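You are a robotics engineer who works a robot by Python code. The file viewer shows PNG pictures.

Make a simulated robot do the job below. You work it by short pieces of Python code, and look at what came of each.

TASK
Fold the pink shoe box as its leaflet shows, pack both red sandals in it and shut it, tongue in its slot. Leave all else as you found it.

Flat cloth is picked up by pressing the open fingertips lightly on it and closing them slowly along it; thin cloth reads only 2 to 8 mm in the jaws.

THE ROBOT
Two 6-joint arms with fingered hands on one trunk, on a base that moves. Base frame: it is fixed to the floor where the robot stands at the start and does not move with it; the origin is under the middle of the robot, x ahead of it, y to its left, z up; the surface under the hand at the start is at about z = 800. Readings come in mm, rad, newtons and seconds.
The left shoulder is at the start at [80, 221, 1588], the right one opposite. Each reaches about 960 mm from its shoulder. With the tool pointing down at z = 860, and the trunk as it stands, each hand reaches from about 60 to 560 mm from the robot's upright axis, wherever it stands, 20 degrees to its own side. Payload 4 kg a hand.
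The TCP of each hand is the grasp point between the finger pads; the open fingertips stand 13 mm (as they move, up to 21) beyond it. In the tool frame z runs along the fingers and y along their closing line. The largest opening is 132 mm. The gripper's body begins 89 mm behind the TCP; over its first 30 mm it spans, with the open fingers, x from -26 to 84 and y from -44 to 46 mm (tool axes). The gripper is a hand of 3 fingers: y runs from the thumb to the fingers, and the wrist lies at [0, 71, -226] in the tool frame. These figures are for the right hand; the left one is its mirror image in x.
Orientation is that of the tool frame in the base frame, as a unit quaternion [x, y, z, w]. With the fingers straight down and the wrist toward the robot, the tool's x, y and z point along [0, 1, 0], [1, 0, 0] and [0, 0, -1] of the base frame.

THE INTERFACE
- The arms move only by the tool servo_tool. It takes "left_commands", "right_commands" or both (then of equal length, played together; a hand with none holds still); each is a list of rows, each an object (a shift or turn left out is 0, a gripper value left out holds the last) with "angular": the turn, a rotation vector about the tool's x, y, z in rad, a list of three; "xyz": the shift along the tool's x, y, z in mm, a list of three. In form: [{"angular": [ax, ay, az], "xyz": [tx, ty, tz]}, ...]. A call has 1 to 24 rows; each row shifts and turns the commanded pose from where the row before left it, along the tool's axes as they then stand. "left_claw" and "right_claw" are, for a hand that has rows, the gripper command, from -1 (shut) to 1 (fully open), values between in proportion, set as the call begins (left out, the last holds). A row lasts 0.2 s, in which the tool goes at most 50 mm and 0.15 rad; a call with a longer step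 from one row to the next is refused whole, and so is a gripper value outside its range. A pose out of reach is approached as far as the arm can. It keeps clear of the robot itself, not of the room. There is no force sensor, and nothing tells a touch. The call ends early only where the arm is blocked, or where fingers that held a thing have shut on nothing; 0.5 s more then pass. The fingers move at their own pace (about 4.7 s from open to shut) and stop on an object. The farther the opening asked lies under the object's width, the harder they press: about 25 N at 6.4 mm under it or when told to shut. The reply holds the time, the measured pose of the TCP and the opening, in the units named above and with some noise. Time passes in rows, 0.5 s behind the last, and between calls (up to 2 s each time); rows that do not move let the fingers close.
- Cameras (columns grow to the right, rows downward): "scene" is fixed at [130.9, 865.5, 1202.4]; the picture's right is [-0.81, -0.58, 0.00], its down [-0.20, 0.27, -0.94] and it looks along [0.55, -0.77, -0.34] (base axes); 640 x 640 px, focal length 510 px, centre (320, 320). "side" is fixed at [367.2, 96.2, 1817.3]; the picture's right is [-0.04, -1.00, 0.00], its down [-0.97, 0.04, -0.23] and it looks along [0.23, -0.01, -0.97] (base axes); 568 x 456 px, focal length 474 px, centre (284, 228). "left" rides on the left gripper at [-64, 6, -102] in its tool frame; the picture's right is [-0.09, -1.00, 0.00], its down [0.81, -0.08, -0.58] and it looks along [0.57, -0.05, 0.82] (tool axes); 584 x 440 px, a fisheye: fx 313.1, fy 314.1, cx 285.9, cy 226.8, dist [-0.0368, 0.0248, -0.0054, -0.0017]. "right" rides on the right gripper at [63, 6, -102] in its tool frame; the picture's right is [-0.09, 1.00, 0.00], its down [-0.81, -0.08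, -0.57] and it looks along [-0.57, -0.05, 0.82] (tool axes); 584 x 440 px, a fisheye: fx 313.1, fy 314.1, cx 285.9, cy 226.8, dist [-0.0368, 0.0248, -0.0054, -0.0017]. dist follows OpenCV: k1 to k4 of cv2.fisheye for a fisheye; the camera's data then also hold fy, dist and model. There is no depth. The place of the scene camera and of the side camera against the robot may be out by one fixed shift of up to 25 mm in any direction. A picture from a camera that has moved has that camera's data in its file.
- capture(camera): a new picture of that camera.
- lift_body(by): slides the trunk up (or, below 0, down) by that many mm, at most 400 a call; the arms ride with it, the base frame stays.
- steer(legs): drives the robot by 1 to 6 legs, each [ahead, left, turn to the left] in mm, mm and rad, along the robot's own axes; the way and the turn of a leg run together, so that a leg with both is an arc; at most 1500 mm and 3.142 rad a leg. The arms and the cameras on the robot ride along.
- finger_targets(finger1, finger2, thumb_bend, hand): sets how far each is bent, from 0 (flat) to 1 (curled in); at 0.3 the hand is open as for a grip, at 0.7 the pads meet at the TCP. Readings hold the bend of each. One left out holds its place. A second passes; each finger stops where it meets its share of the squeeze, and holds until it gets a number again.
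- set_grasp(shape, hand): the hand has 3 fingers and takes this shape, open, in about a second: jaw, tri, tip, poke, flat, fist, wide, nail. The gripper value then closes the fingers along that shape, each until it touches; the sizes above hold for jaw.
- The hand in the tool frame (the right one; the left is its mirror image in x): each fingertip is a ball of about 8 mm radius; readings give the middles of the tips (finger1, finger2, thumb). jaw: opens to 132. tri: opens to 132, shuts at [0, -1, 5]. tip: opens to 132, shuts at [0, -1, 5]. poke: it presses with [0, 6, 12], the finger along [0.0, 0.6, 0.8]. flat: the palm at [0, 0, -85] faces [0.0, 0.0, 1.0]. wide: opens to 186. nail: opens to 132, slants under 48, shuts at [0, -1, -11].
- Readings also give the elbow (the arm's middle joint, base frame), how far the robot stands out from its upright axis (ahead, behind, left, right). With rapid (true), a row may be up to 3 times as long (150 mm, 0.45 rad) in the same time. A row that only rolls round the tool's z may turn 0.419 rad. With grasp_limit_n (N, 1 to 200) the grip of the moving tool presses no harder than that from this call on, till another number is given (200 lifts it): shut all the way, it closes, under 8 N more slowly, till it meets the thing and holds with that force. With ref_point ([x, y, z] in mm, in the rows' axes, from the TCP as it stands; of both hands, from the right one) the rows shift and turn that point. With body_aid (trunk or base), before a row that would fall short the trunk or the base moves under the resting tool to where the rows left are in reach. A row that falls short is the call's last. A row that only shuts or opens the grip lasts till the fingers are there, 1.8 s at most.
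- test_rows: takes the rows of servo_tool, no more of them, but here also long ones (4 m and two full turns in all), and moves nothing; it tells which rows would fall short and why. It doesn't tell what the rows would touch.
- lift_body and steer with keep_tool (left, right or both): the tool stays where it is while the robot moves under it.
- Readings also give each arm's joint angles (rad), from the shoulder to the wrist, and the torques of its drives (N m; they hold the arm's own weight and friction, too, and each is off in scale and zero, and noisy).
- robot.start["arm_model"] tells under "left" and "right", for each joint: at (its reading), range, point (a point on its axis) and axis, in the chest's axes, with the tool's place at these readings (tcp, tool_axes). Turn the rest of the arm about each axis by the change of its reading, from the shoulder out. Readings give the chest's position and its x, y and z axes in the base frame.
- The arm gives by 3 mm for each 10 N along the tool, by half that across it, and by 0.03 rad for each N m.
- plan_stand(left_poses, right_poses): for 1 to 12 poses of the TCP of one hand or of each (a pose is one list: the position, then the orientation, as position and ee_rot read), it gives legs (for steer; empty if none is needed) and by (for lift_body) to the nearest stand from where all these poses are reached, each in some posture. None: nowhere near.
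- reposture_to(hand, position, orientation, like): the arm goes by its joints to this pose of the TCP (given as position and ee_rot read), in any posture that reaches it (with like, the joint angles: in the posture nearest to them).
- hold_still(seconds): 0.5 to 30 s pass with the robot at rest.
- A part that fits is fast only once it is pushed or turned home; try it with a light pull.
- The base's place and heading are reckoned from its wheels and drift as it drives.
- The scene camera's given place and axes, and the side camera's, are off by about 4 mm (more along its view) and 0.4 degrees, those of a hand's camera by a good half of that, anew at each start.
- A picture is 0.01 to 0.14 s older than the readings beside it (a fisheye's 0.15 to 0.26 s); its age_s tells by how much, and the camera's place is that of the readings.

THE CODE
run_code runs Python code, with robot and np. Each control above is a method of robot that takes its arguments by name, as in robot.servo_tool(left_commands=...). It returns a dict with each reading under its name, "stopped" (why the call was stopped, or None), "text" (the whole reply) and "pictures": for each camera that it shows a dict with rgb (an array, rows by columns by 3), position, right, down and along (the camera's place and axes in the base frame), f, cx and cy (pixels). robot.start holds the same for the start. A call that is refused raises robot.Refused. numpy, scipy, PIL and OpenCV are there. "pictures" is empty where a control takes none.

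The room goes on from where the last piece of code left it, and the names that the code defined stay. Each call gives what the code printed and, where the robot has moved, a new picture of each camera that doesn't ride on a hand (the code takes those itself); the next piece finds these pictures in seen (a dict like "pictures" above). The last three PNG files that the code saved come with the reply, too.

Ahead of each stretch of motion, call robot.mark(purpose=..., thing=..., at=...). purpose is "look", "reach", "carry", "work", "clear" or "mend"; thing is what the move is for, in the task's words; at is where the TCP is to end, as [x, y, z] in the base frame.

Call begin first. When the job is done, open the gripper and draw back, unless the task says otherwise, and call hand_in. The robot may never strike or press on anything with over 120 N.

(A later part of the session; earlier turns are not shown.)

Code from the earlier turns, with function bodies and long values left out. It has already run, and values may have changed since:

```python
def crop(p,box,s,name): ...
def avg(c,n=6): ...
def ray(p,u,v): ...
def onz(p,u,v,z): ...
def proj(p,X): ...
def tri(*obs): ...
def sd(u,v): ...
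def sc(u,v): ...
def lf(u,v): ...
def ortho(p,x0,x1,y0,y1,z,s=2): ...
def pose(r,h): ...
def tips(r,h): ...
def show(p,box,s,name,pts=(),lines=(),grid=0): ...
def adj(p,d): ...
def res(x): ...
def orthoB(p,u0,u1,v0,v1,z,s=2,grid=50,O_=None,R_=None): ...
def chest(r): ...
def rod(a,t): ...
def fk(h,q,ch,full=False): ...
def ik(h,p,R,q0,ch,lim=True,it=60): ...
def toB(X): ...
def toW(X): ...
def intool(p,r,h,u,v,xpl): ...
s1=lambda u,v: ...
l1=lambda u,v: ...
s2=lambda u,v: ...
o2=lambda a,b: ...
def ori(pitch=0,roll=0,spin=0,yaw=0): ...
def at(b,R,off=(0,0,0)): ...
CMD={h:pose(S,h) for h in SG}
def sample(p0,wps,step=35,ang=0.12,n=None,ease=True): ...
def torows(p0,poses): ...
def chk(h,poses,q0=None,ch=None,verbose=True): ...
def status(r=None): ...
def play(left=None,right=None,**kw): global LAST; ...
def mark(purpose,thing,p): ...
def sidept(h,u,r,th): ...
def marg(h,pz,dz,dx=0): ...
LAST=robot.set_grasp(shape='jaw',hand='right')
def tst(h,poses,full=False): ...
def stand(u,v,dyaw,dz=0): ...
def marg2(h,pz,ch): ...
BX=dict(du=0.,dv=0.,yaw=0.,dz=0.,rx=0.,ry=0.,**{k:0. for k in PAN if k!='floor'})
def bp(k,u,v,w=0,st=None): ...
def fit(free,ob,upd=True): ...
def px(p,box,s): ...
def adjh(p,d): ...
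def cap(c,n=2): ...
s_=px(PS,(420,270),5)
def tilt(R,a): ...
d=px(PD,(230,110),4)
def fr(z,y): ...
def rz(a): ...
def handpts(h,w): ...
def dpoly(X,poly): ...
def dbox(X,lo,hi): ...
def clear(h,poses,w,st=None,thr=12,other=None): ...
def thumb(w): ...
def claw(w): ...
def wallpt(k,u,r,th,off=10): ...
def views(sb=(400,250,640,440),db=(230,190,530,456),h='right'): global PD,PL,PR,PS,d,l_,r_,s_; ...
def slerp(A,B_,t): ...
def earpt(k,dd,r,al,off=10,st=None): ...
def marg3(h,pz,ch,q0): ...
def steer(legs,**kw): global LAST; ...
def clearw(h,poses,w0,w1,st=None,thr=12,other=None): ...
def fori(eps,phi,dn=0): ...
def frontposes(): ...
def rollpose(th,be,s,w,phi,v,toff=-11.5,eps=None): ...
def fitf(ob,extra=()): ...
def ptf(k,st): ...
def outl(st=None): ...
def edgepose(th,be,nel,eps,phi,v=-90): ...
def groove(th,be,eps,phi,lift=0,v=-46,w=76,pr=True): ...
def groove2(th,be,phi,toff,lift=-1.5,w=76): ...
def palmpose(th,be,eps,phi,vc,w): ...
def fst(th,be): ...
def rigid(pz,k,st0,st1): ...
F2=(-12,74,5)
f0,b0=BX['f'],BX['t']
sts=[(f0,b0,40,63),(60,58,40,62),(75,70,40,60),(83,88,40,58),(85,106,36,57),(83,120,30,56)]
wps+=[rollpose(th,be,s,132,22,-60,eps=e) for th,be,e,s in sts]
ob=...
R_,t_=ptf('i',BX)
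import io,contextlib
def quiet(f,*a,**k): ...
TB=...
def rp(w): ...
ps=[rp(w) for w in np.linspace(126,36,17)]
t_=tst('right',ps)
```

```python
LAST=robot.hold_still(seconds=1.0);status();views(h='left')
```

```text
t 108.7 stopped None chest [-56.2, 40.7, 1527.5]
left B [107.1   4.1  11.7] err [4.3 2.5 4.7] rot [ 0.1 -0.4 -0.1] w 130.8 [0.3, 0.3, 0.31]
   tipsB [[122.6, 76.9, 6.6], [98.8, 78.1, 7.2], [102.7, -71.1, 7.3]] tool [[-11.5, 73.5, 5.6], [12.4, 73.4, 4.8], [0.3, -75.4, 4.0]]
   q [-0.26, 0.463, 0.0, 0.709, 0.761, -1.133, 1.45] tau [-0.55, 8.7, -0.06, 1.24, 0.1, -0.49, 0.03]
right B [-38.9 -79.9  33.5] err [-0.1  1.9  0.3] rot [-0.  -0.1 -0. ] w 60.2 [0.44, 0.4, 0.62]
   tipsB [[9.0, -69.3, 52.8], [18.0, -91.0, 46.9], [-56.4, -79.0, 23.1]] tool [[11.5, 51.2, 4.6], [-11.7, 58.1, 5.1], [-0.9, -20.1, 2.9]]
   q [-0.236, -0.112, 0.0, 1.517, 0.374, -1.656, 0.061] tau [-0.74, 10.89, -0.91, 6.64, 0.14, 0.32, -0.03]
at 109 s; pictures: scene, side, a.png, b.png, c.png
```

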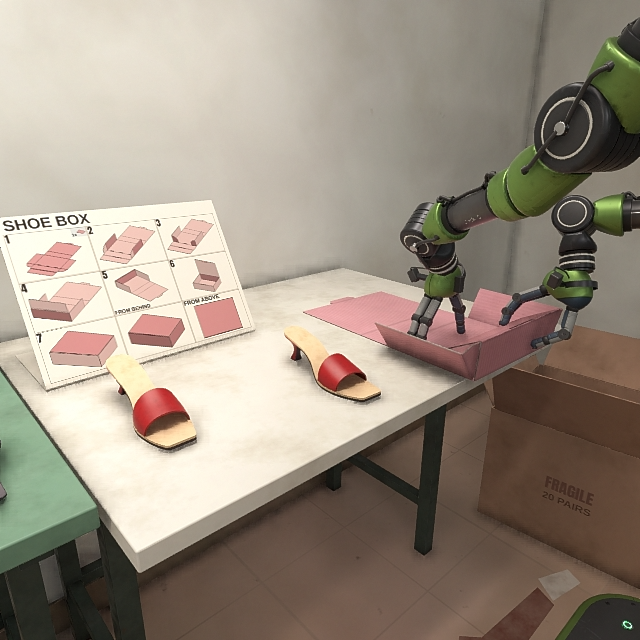

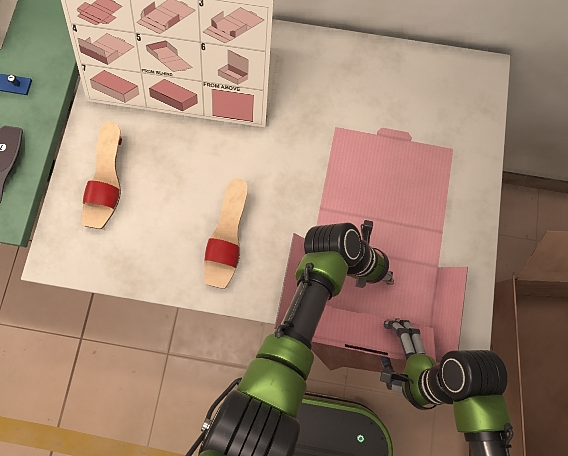

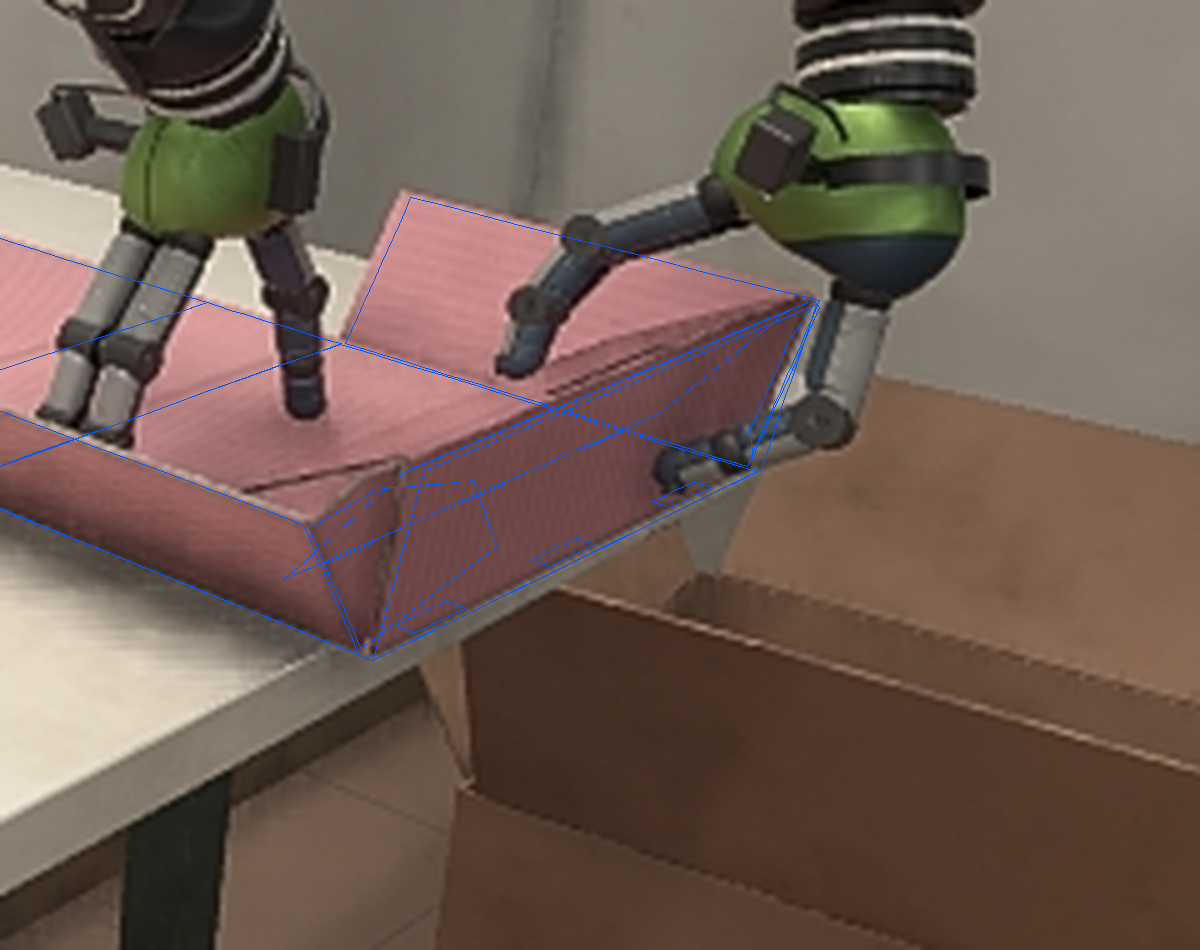

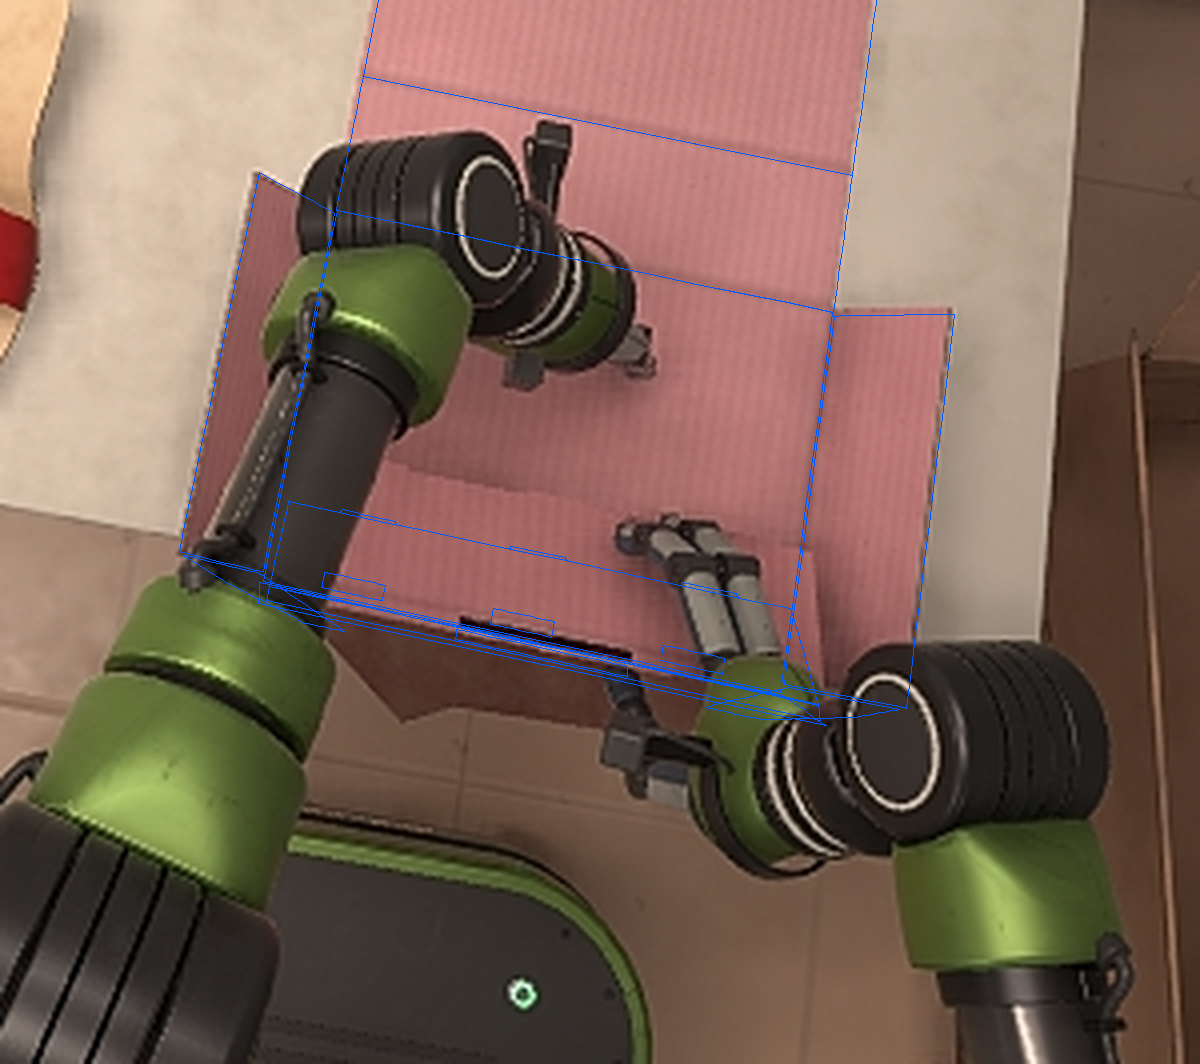

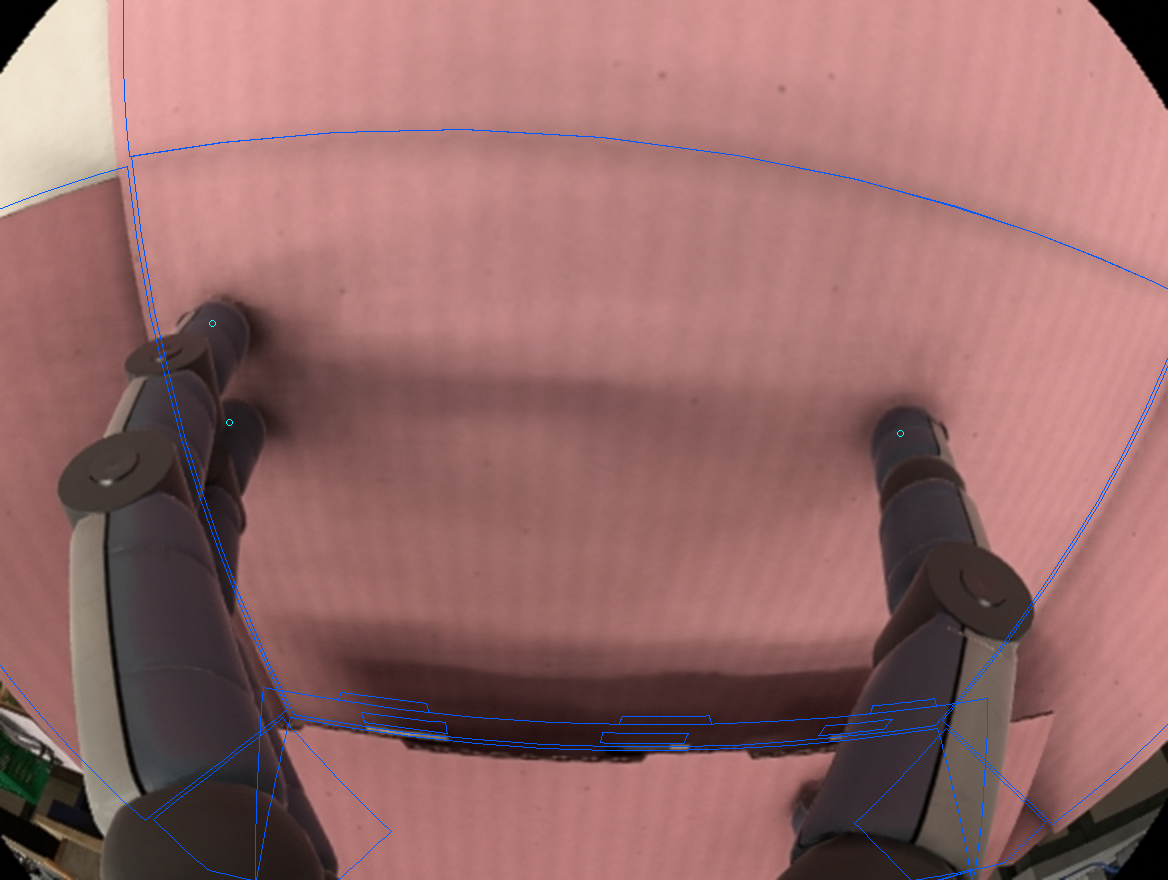

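```python
mark('work','inner flap of the pink shoe box',CMD['right'])
LAST=robot.finger_targets(finger1=0.72,finger2=0.72,hand='right');status();views(h='left')
```

```text
t 109.7 stopped None chest [-56.4, 40.5, 1527.5]
left B [107.1   4.1  12.2] err [4.3 2.5 5.2] rot [-0.1 -0.3 -0. ] w 131.9 [0.3, 0.3, 0.25]
   tipsB [[122.5, 77.0, 6.9], [98.6, 78.1, 7.5], [102.8, -71.1, 8.0]] tool [[-11.5, 73.5, 5.6], [12.4, 73.4, 4.8], [0.3, -75.4, 4.0]]
   q [-0.26, 0.463, 0.0, 0.709, 0.763, -1.134, 1.449] tau [-1.2, 9.19, -0.48, 0.65, -0.08, -0.32, -0.05]
right B [-38.6 -80.1  33.8] err [0.2 1.6 0.6] rot [ 0.  -0.1 -0.1] w 46.3 [0.5, 0.47, 0.63]
   tipsB [[-0.8, -68.3, 48.0], [7.8, -91.2, 41.7], [-55.9, -77.9, 23.0]] tool [[12.0, 39.9, 5.8], [-12.4, 46.4, 6.1], [0.1, -20.1, 3.8]]
   q [-0.234, -0.11, 0.0, 1.517, 0.375, -1.656, 0.061] tau [-0.94, 9.37, -0.77, 6.27, 0.27, 0.18, -0.08]
at 110 s; pictures: scene, side, a.png, b.png, c.png
```

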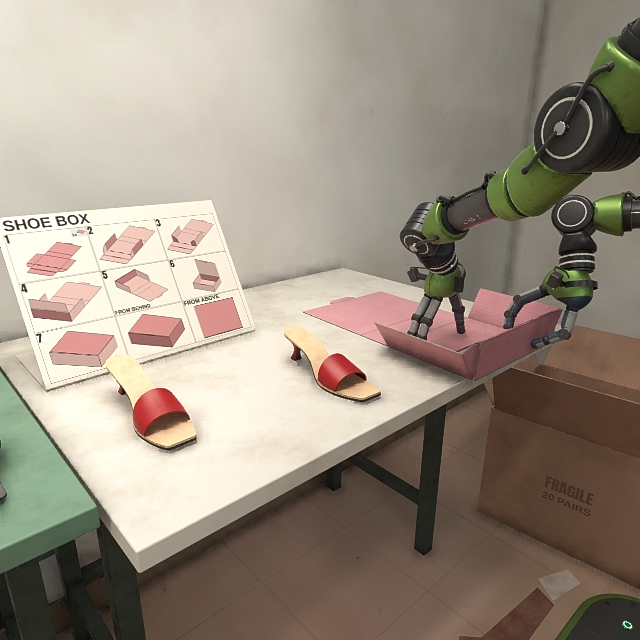

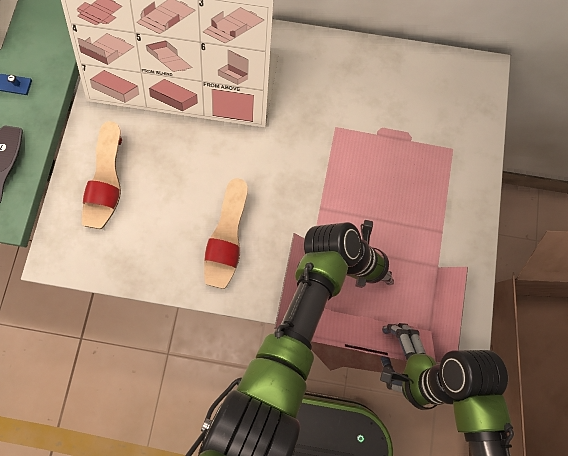

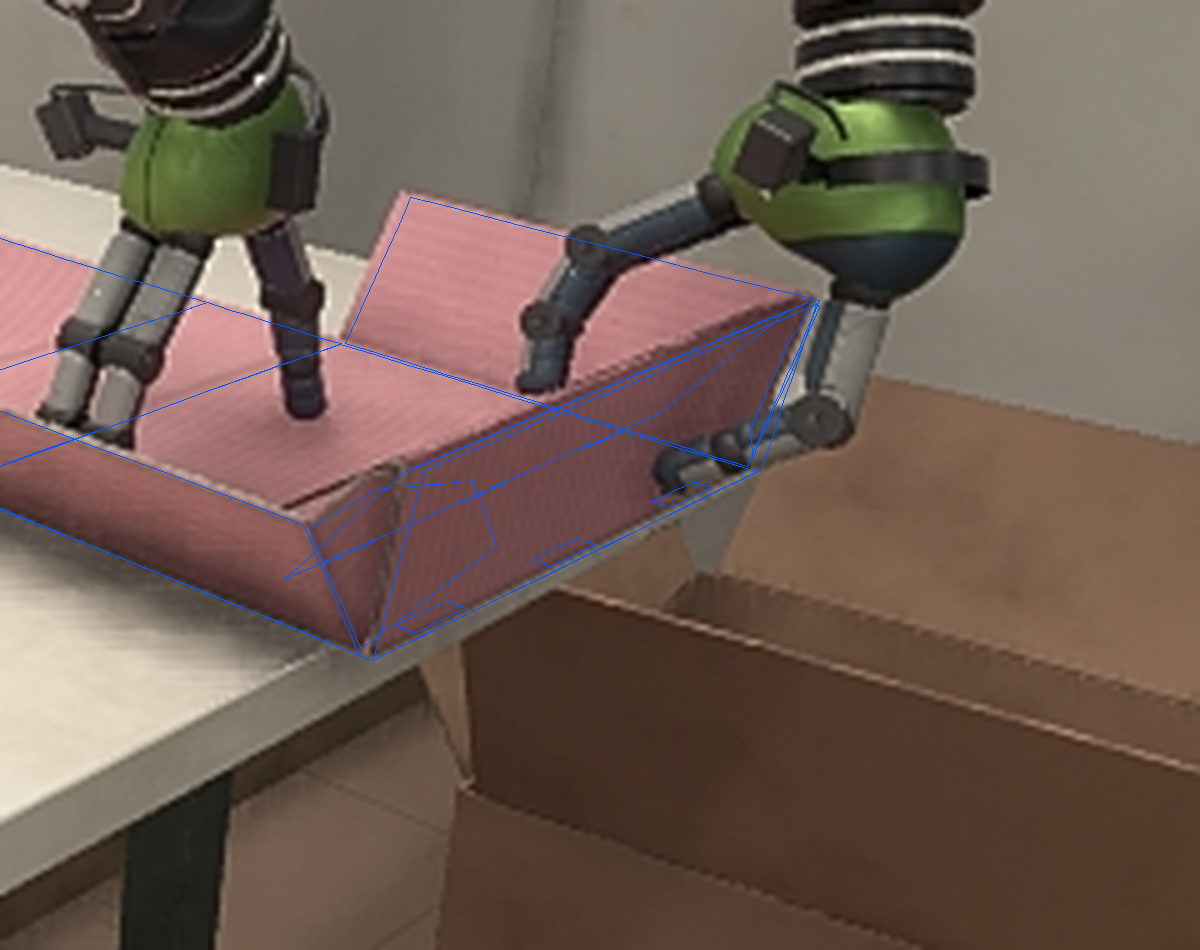

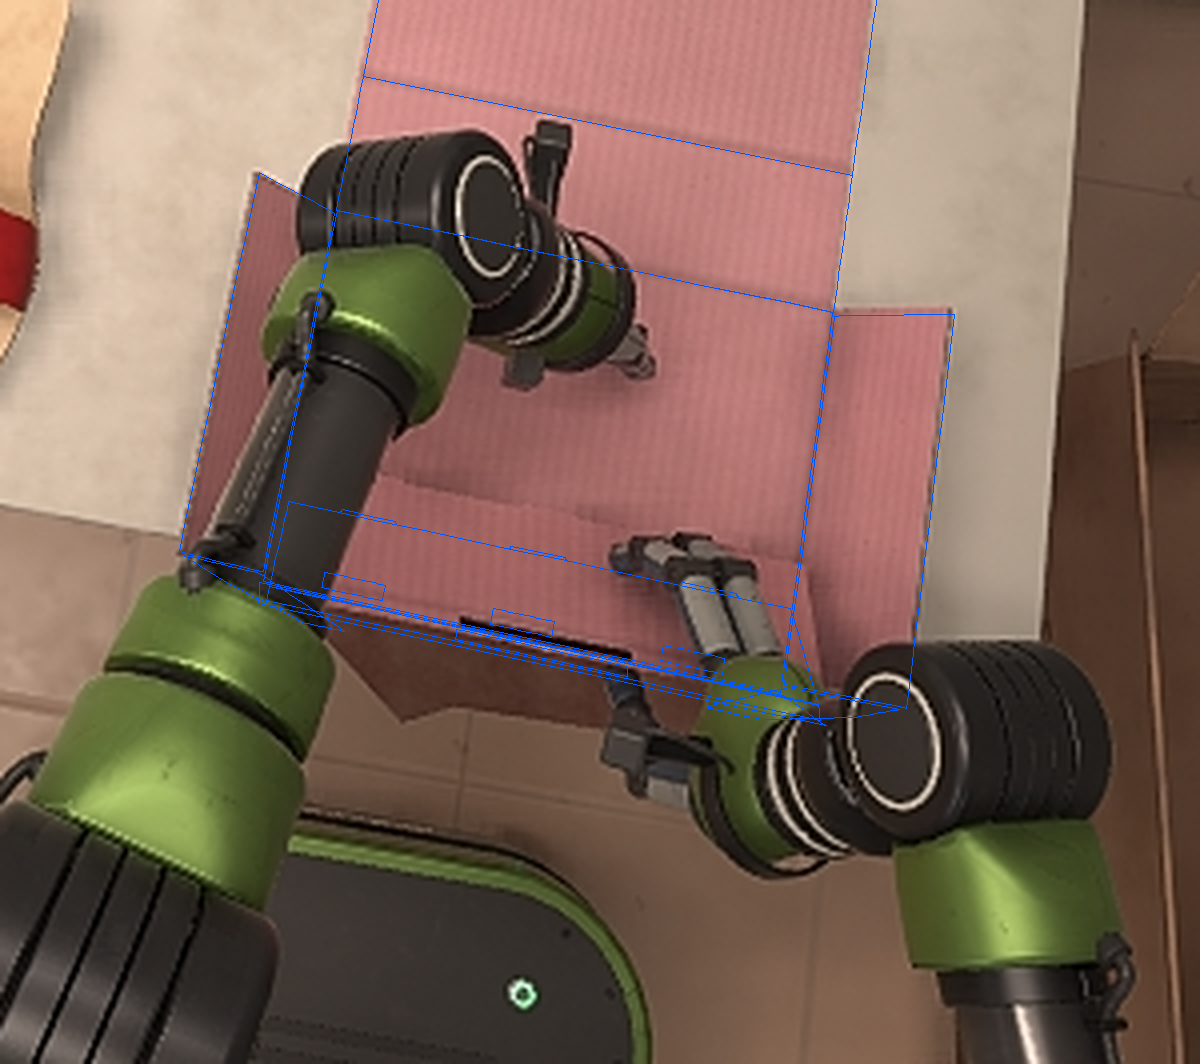

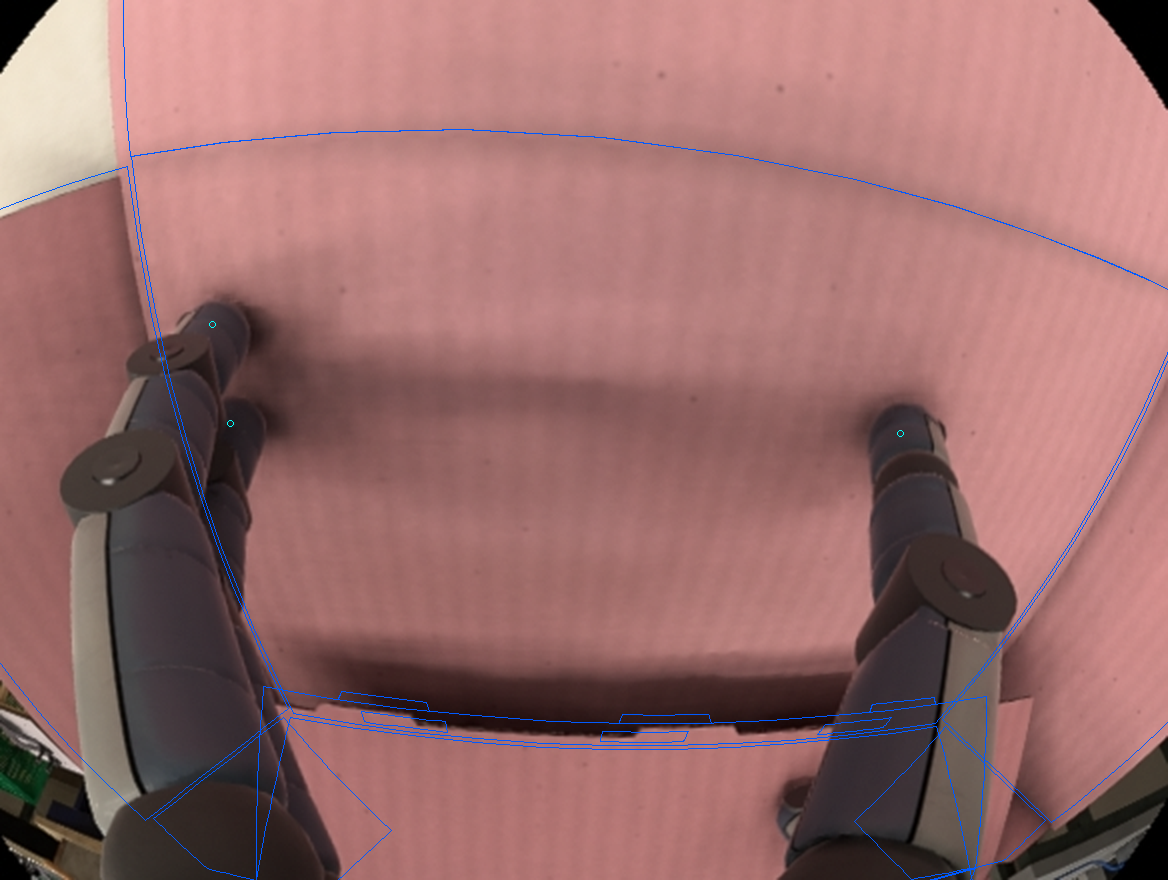

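```python
TH=np.array([0,-20,4.]);tb=toB(CMD['right'][0]+CMD['right'][1]@TH)
pz=at(tb+[-1.5,0,0],fori(10,23),TH)
ps=sample(CMD['right'],[pz],n=8)
t_=tst('right',ps);print(len(ps),t_);assert 'every row' in t_
mark('work','inner flap of the pink shoe box',pz)
play(right=ps);status();views(h='left')
```

```text
8 every row is in reach
t 111.9 stopped None chest [-56.4, 40.8, 1527.5]
left B [107.1   4.1  12.2] err [4.3 2.5 5.2] rot [-0.1 -0.3 -0. ] w 131.9 [0.3, 0.3, 0.24]
   tipsB [[122.5, 77.0, 6.9], [98.6, 78.1, 7.5], [103.5, -70.8, 6.3]] tool [[-11.5, 73.5, 5.6], [12.4, 73.4, 4.8], [-0.3, -75.1, 5.7]]
   q [-0.258, 0.461, 0.0, 0.71, 0.764, -1.136, 1.447] tau [-1.03, 8.9, -0.28, 0.39, -0.13, -0.31, -0.06]
right B [-37.8 -79.9  31.2] err [0.7 1.9 1.9] rot [ 0.  -0.2 -0.4] w 43.8 [0.51, 0.47, 0.63]
   tipsB [[1.0, -68.5, 37.1], [7.8, -90.7, 29.7], [-56.5, -78.1, 25.3]] tool [[11.7, 38.7, 6.0], [-11.8, 45.0, 5.5], [0.0, -19.6, 2.7]]
   q [-0.188, 0.014, 0.0, 1.367, 0.438, -1.834, 0.073] tau [-1.14, 10.36, -0.54, 5.42, -0.24, 0.29, 0.07]
at 112 s; pictures: scene, side, a.png, b.png, c.png
```

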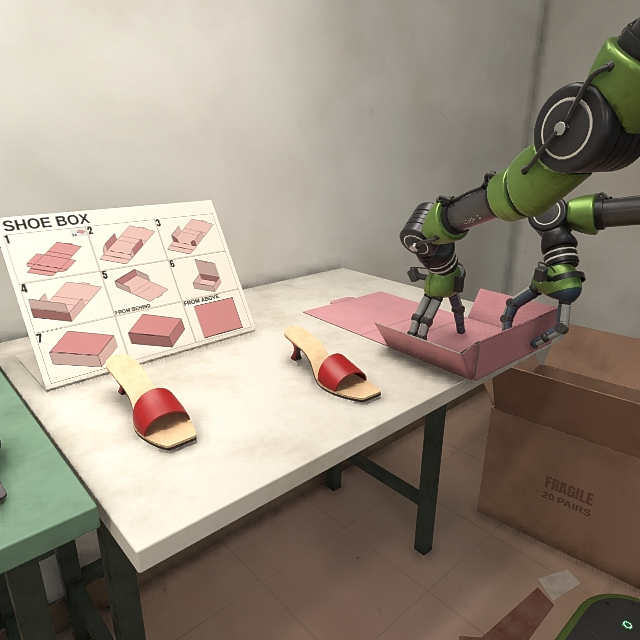

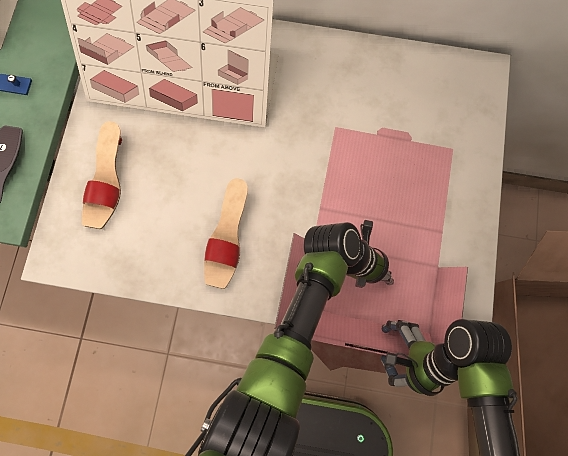

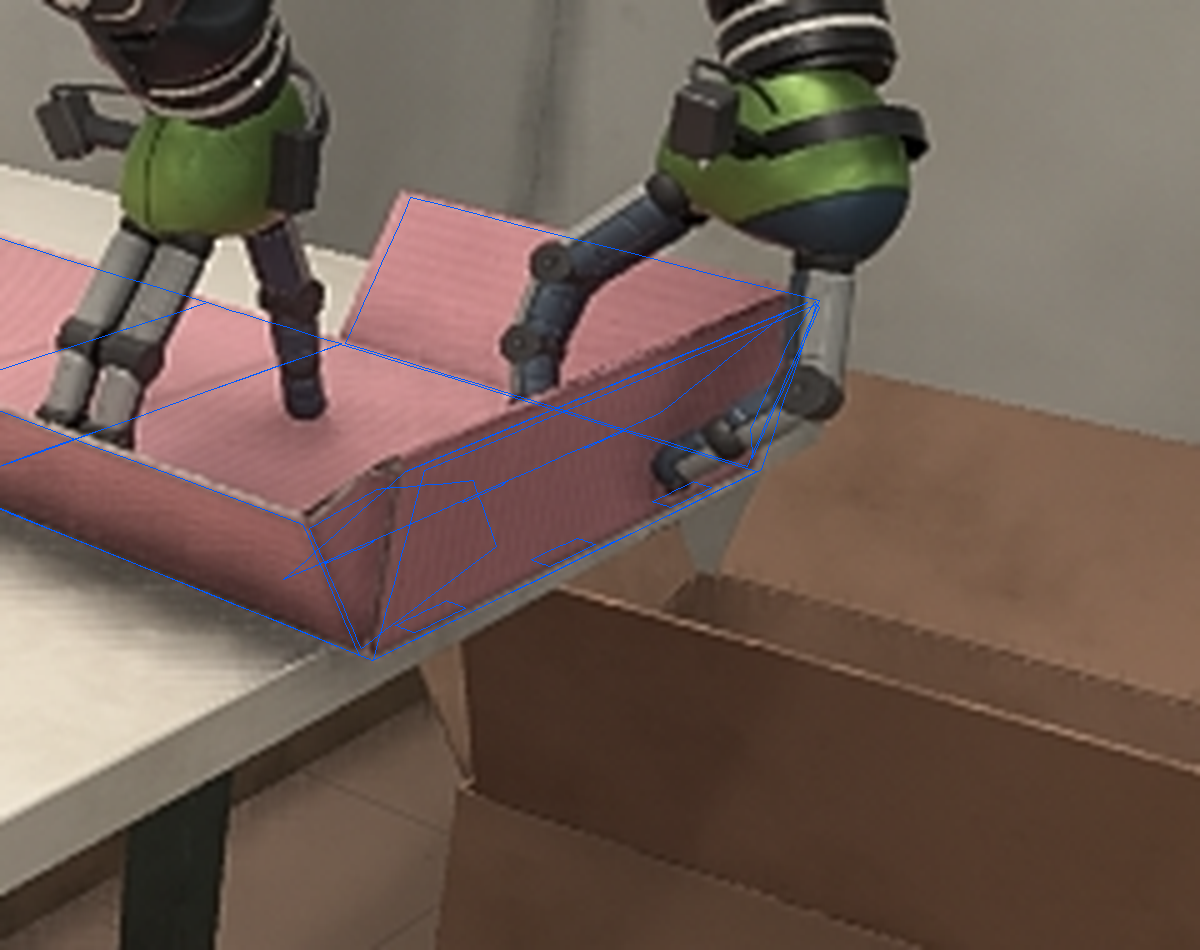

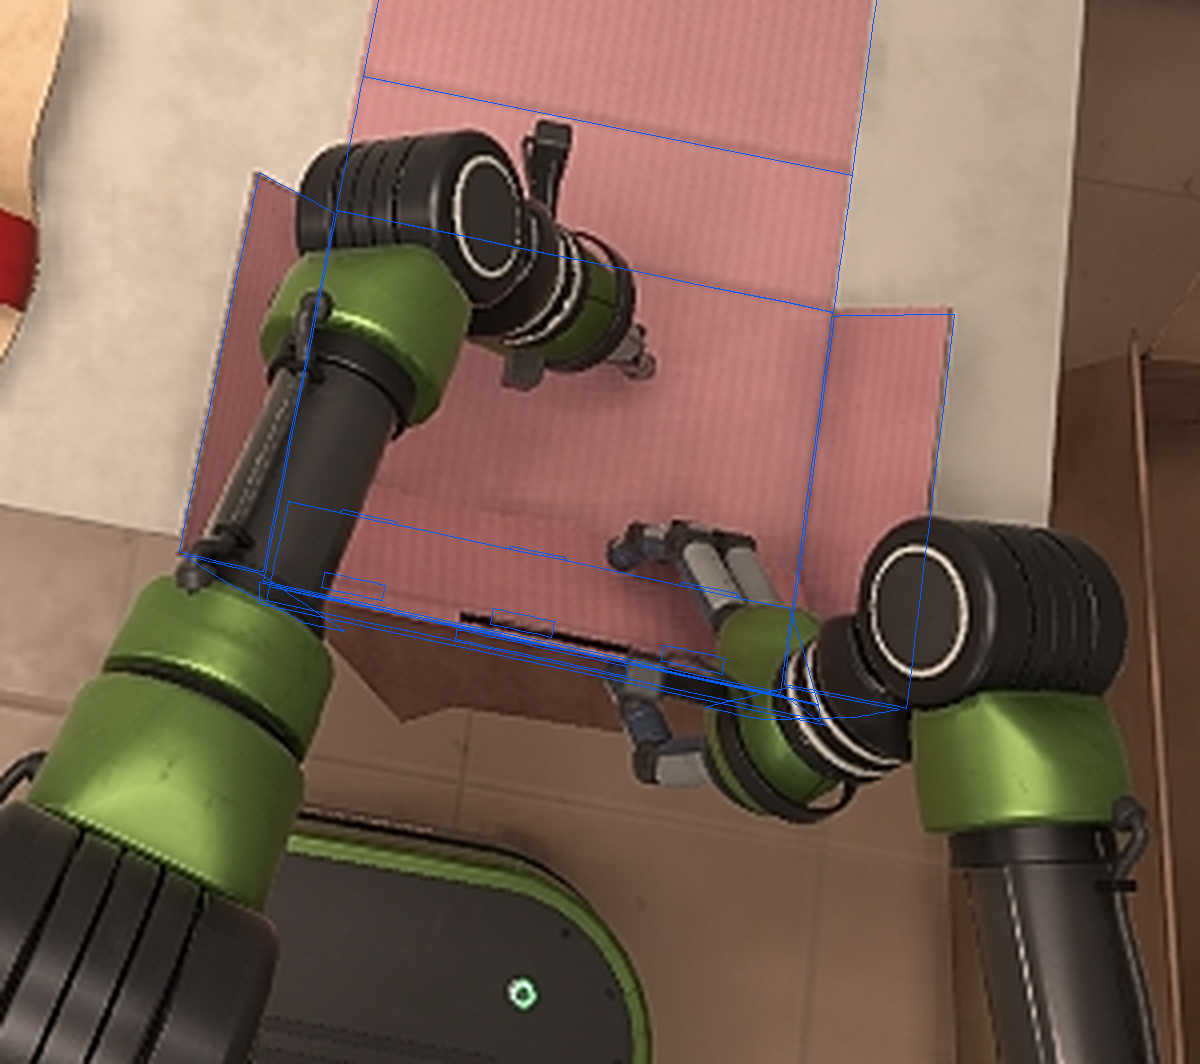

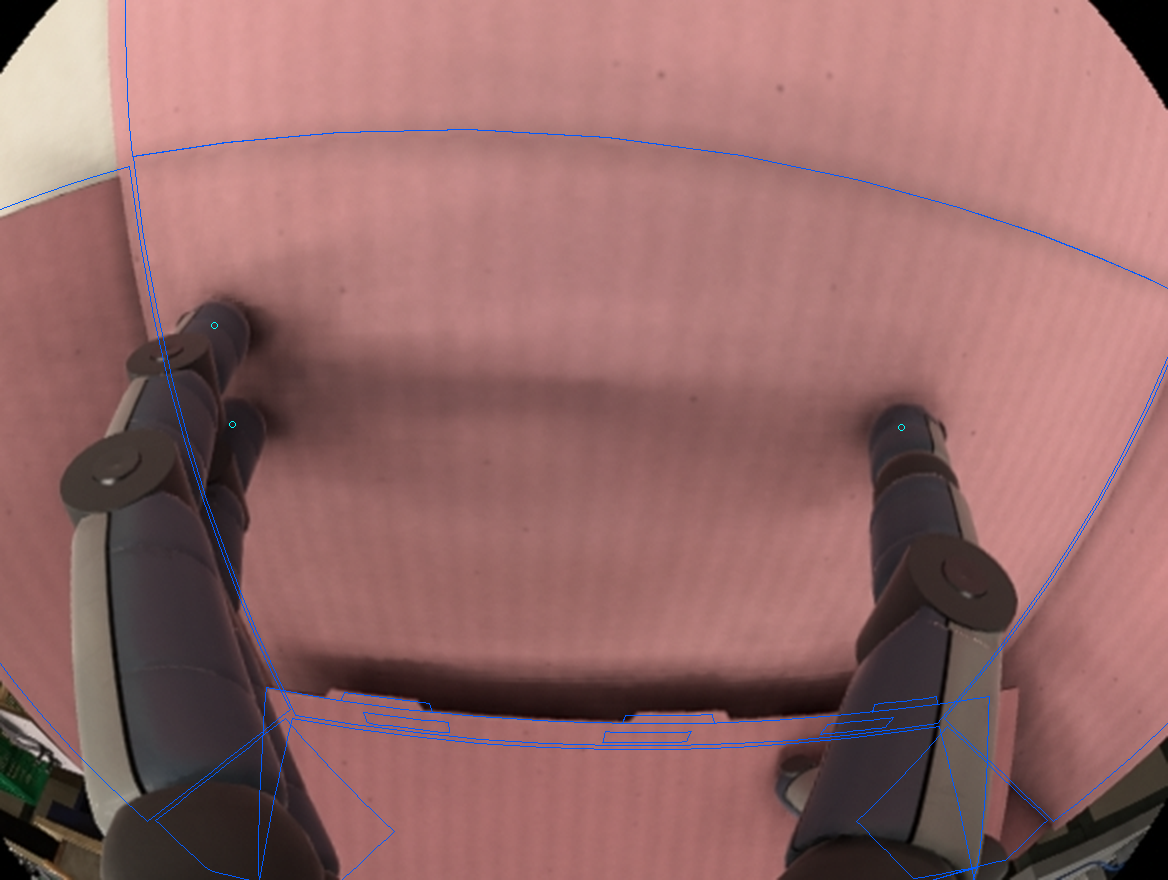

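```python
LAST=robot.finger_targets(finger1=0.8,finger2=0.8,hand='right');status();views(h='left')
```

```text
t 113.0 stopped None chest [-55.5, 41.2, 1527.6]
left B [107.1   4.1  11.8] err [4.3 2.4 4.8] rot [ 0.1 -0.3 -0. ] w 131.6 [0.3, 0.3, 0.3]
   tipsB [[122.5, 76.9, 6.6], [98.6, 78.0, 7.3], [103.6, -70.8, 7.2]] tool [[-11.5, 73.5, 5.6], [12.4, 73.4, 4.8], [-0.4, -75.0, 4.2]]
   q [-0.26, 0.461, 0.0, 0.71, 0.761, -1.134, 1.45] tau [-0.67, 8.82, 0.29, 0.85, -0.05, -0.41, -0.03]
right B [-38.7 -81.   29.5] err [-0.2  0.9  0.2] rot [-0.2  0.1 -0.3] w 38.1 [0.55, 0.52, 0.63]
   tipsB [[-6.0, -68.7, 33.5], [-1.3, -91.9, 26.0], [-56.8, -78.4, 22.5]] tool [[11.9, 32.3, 6.8], [-12.5, 36.6, 5.6], [0.2, -19.2, 4.1]]
   q [-0.188, 0.017, 0.0, 1.361, 0.438, -1.836, 0.075] tau [-0.95, 10.75, -0.36, 5.36, 0.07, -0.01, -0.02]
at 113 s; pictures: scene, side, a.png, b.png, c.png
```

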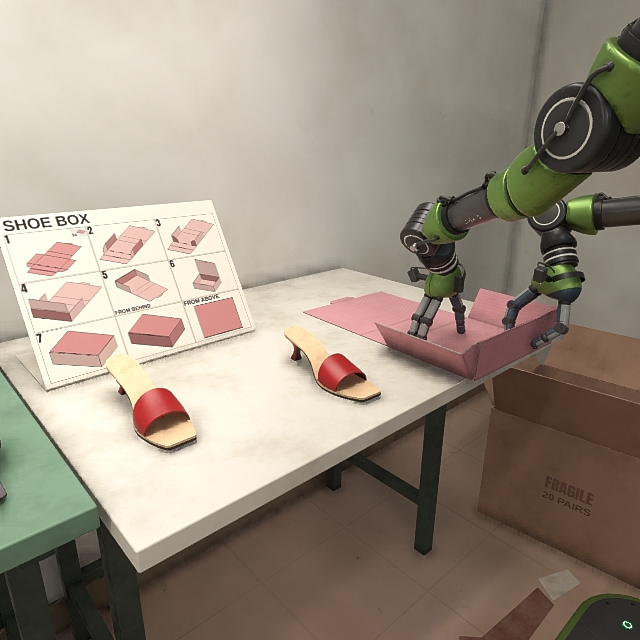

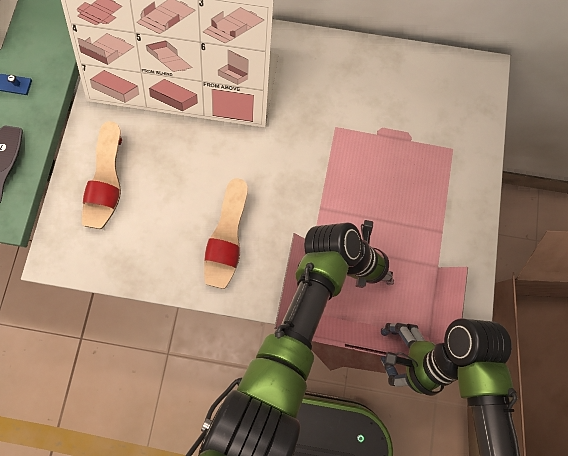

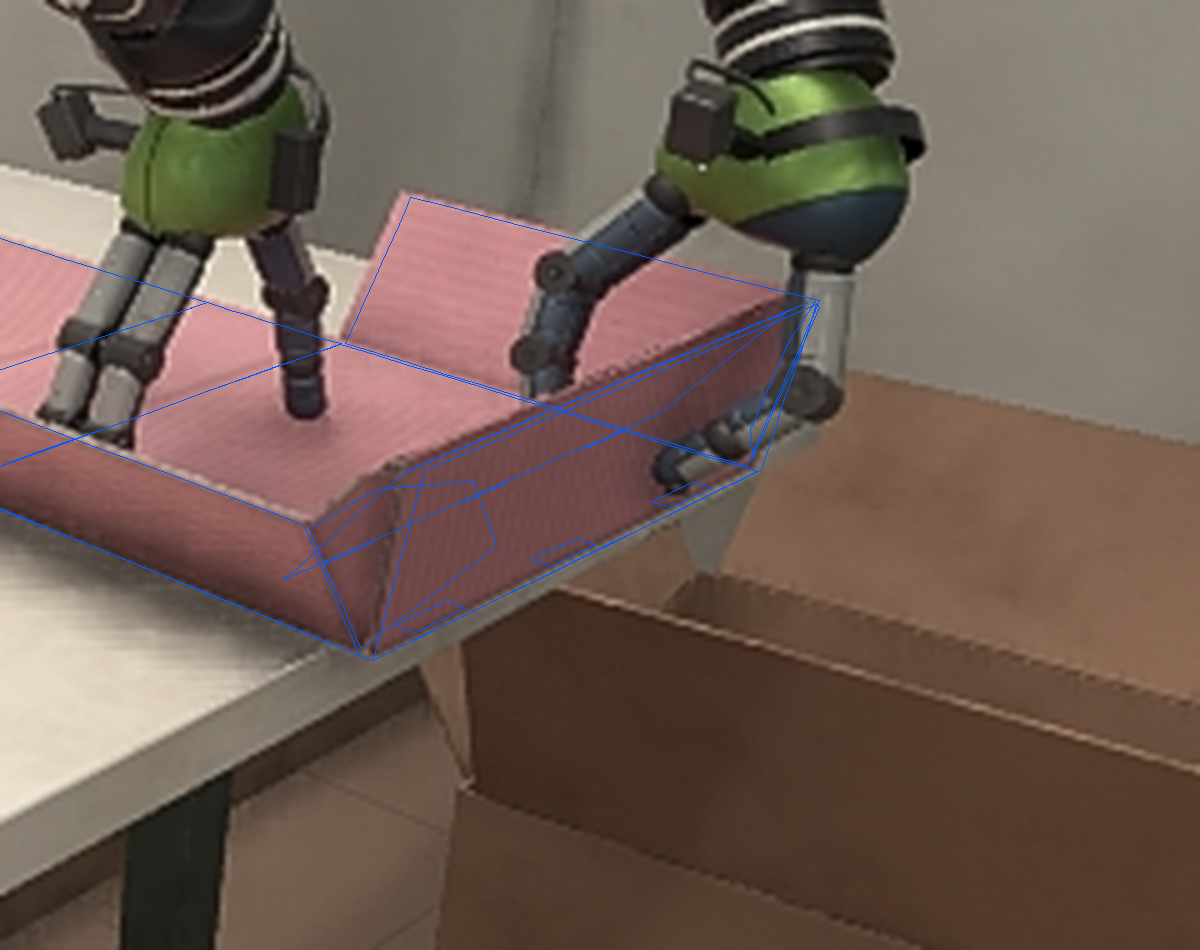

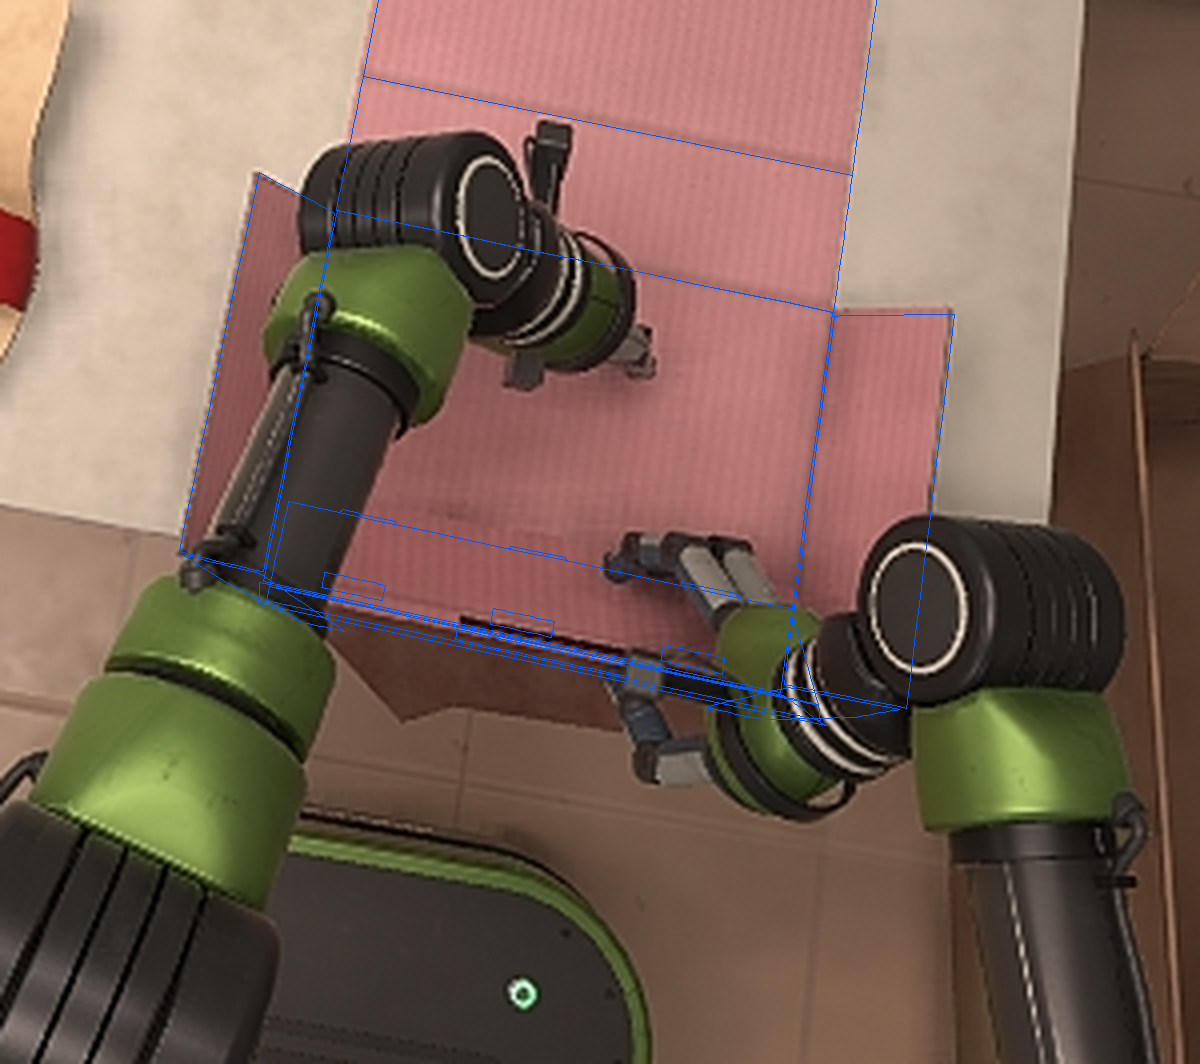

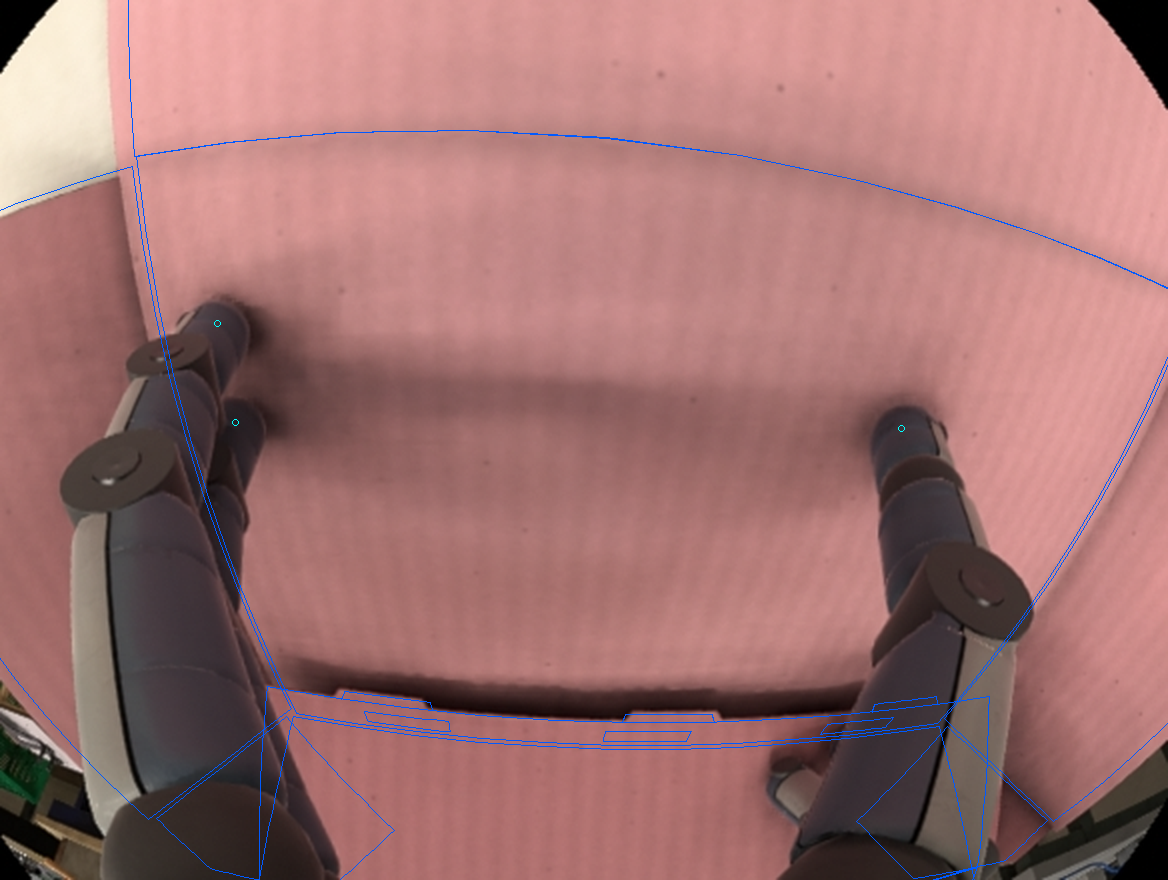

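```python
for k in range(5):
    y0=np.mean(np.array(LAST['right_fingertips'])[:2,1])
    LAST=robot.finger_targets(finger1=0.8,finger2=0.8,hand='right')
    y1=np.mean(np.array(LAST['right_fingertips'])[:2,1]);print(LAST['right_grip_width'],LAST['right_fingertips'])
    if y0-y1<2.5 or LAST['right_grip_width']<13:break
status();BX.update(f=90,t=90,i=90);views(h='left')
```

```text
33.0 [[12.0, 26.9, 7.7], [-11.9, 31.4, 6.3], [0.2, -19.2, 4.1]]
27.7 [[11.7, 22.3, 8.3], [-11.7, 25.4, 8.2], [-0.5, -17.6, 2.8]]
25.9 [[12.3, 19.1, 7.7], [-11.7, 22.1, 7.3], [-0.2, -19.7, 3.6]]
25.5 [[12.2, 17.5, 8.1], [-12.1, 21.1, 8.2], [-0.4, -21.4, 3.7]]
t 117.3 stopped None chest [-55.0, 41.0, 1527.6]
left B [104.7   3.3  11.9] err [1.9 1.7 4.9] rot [-0.1 -0.2 -0. ] w 132.2 [0.3, 0.3, 0.3]
   tipsB [[120.8, 75.9, 6.0], [96.2, 77.3, 7.2], [101.2, -71.6, 7.5]] tool [[-12.2, 73.3, 6.1], [12.4, 73.4, 4.8], [-0.4, -75.0, 4.2]]
   q [-0.26, 0.459, 0.0, 0.714, 0.763, -1.138, 1.45] tau [-0.9, 9.33, -0.63, 0.75, -0.15, -0.05, -0.06]
right B [-37.  -80.   30.6] err [1.4 1.9 1.3] rot [-0.1 -0.1 -0.4] w 25.5 [0.63, 0.61, 0.62]
   tipsB [[-18.7, -66.4, 31.0], [-14.5, -88.9, 22.2], [-57.4, -78.0, 23.3]] tool [[12.2, 17.5, 8.1], [-12.1, 21.1, 8.2], [-0.4, -21.4, 3.7]]
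   q [-0.19, 0.019, 0.0, 1.36, 0.436, -1.834, 0.077] tau [-1.66, 7.42, -0.56, 4.19, 0.63, -1.36, -0.14]
at 117 s; pictures: scene, side, a.png, b.png, c.png
```

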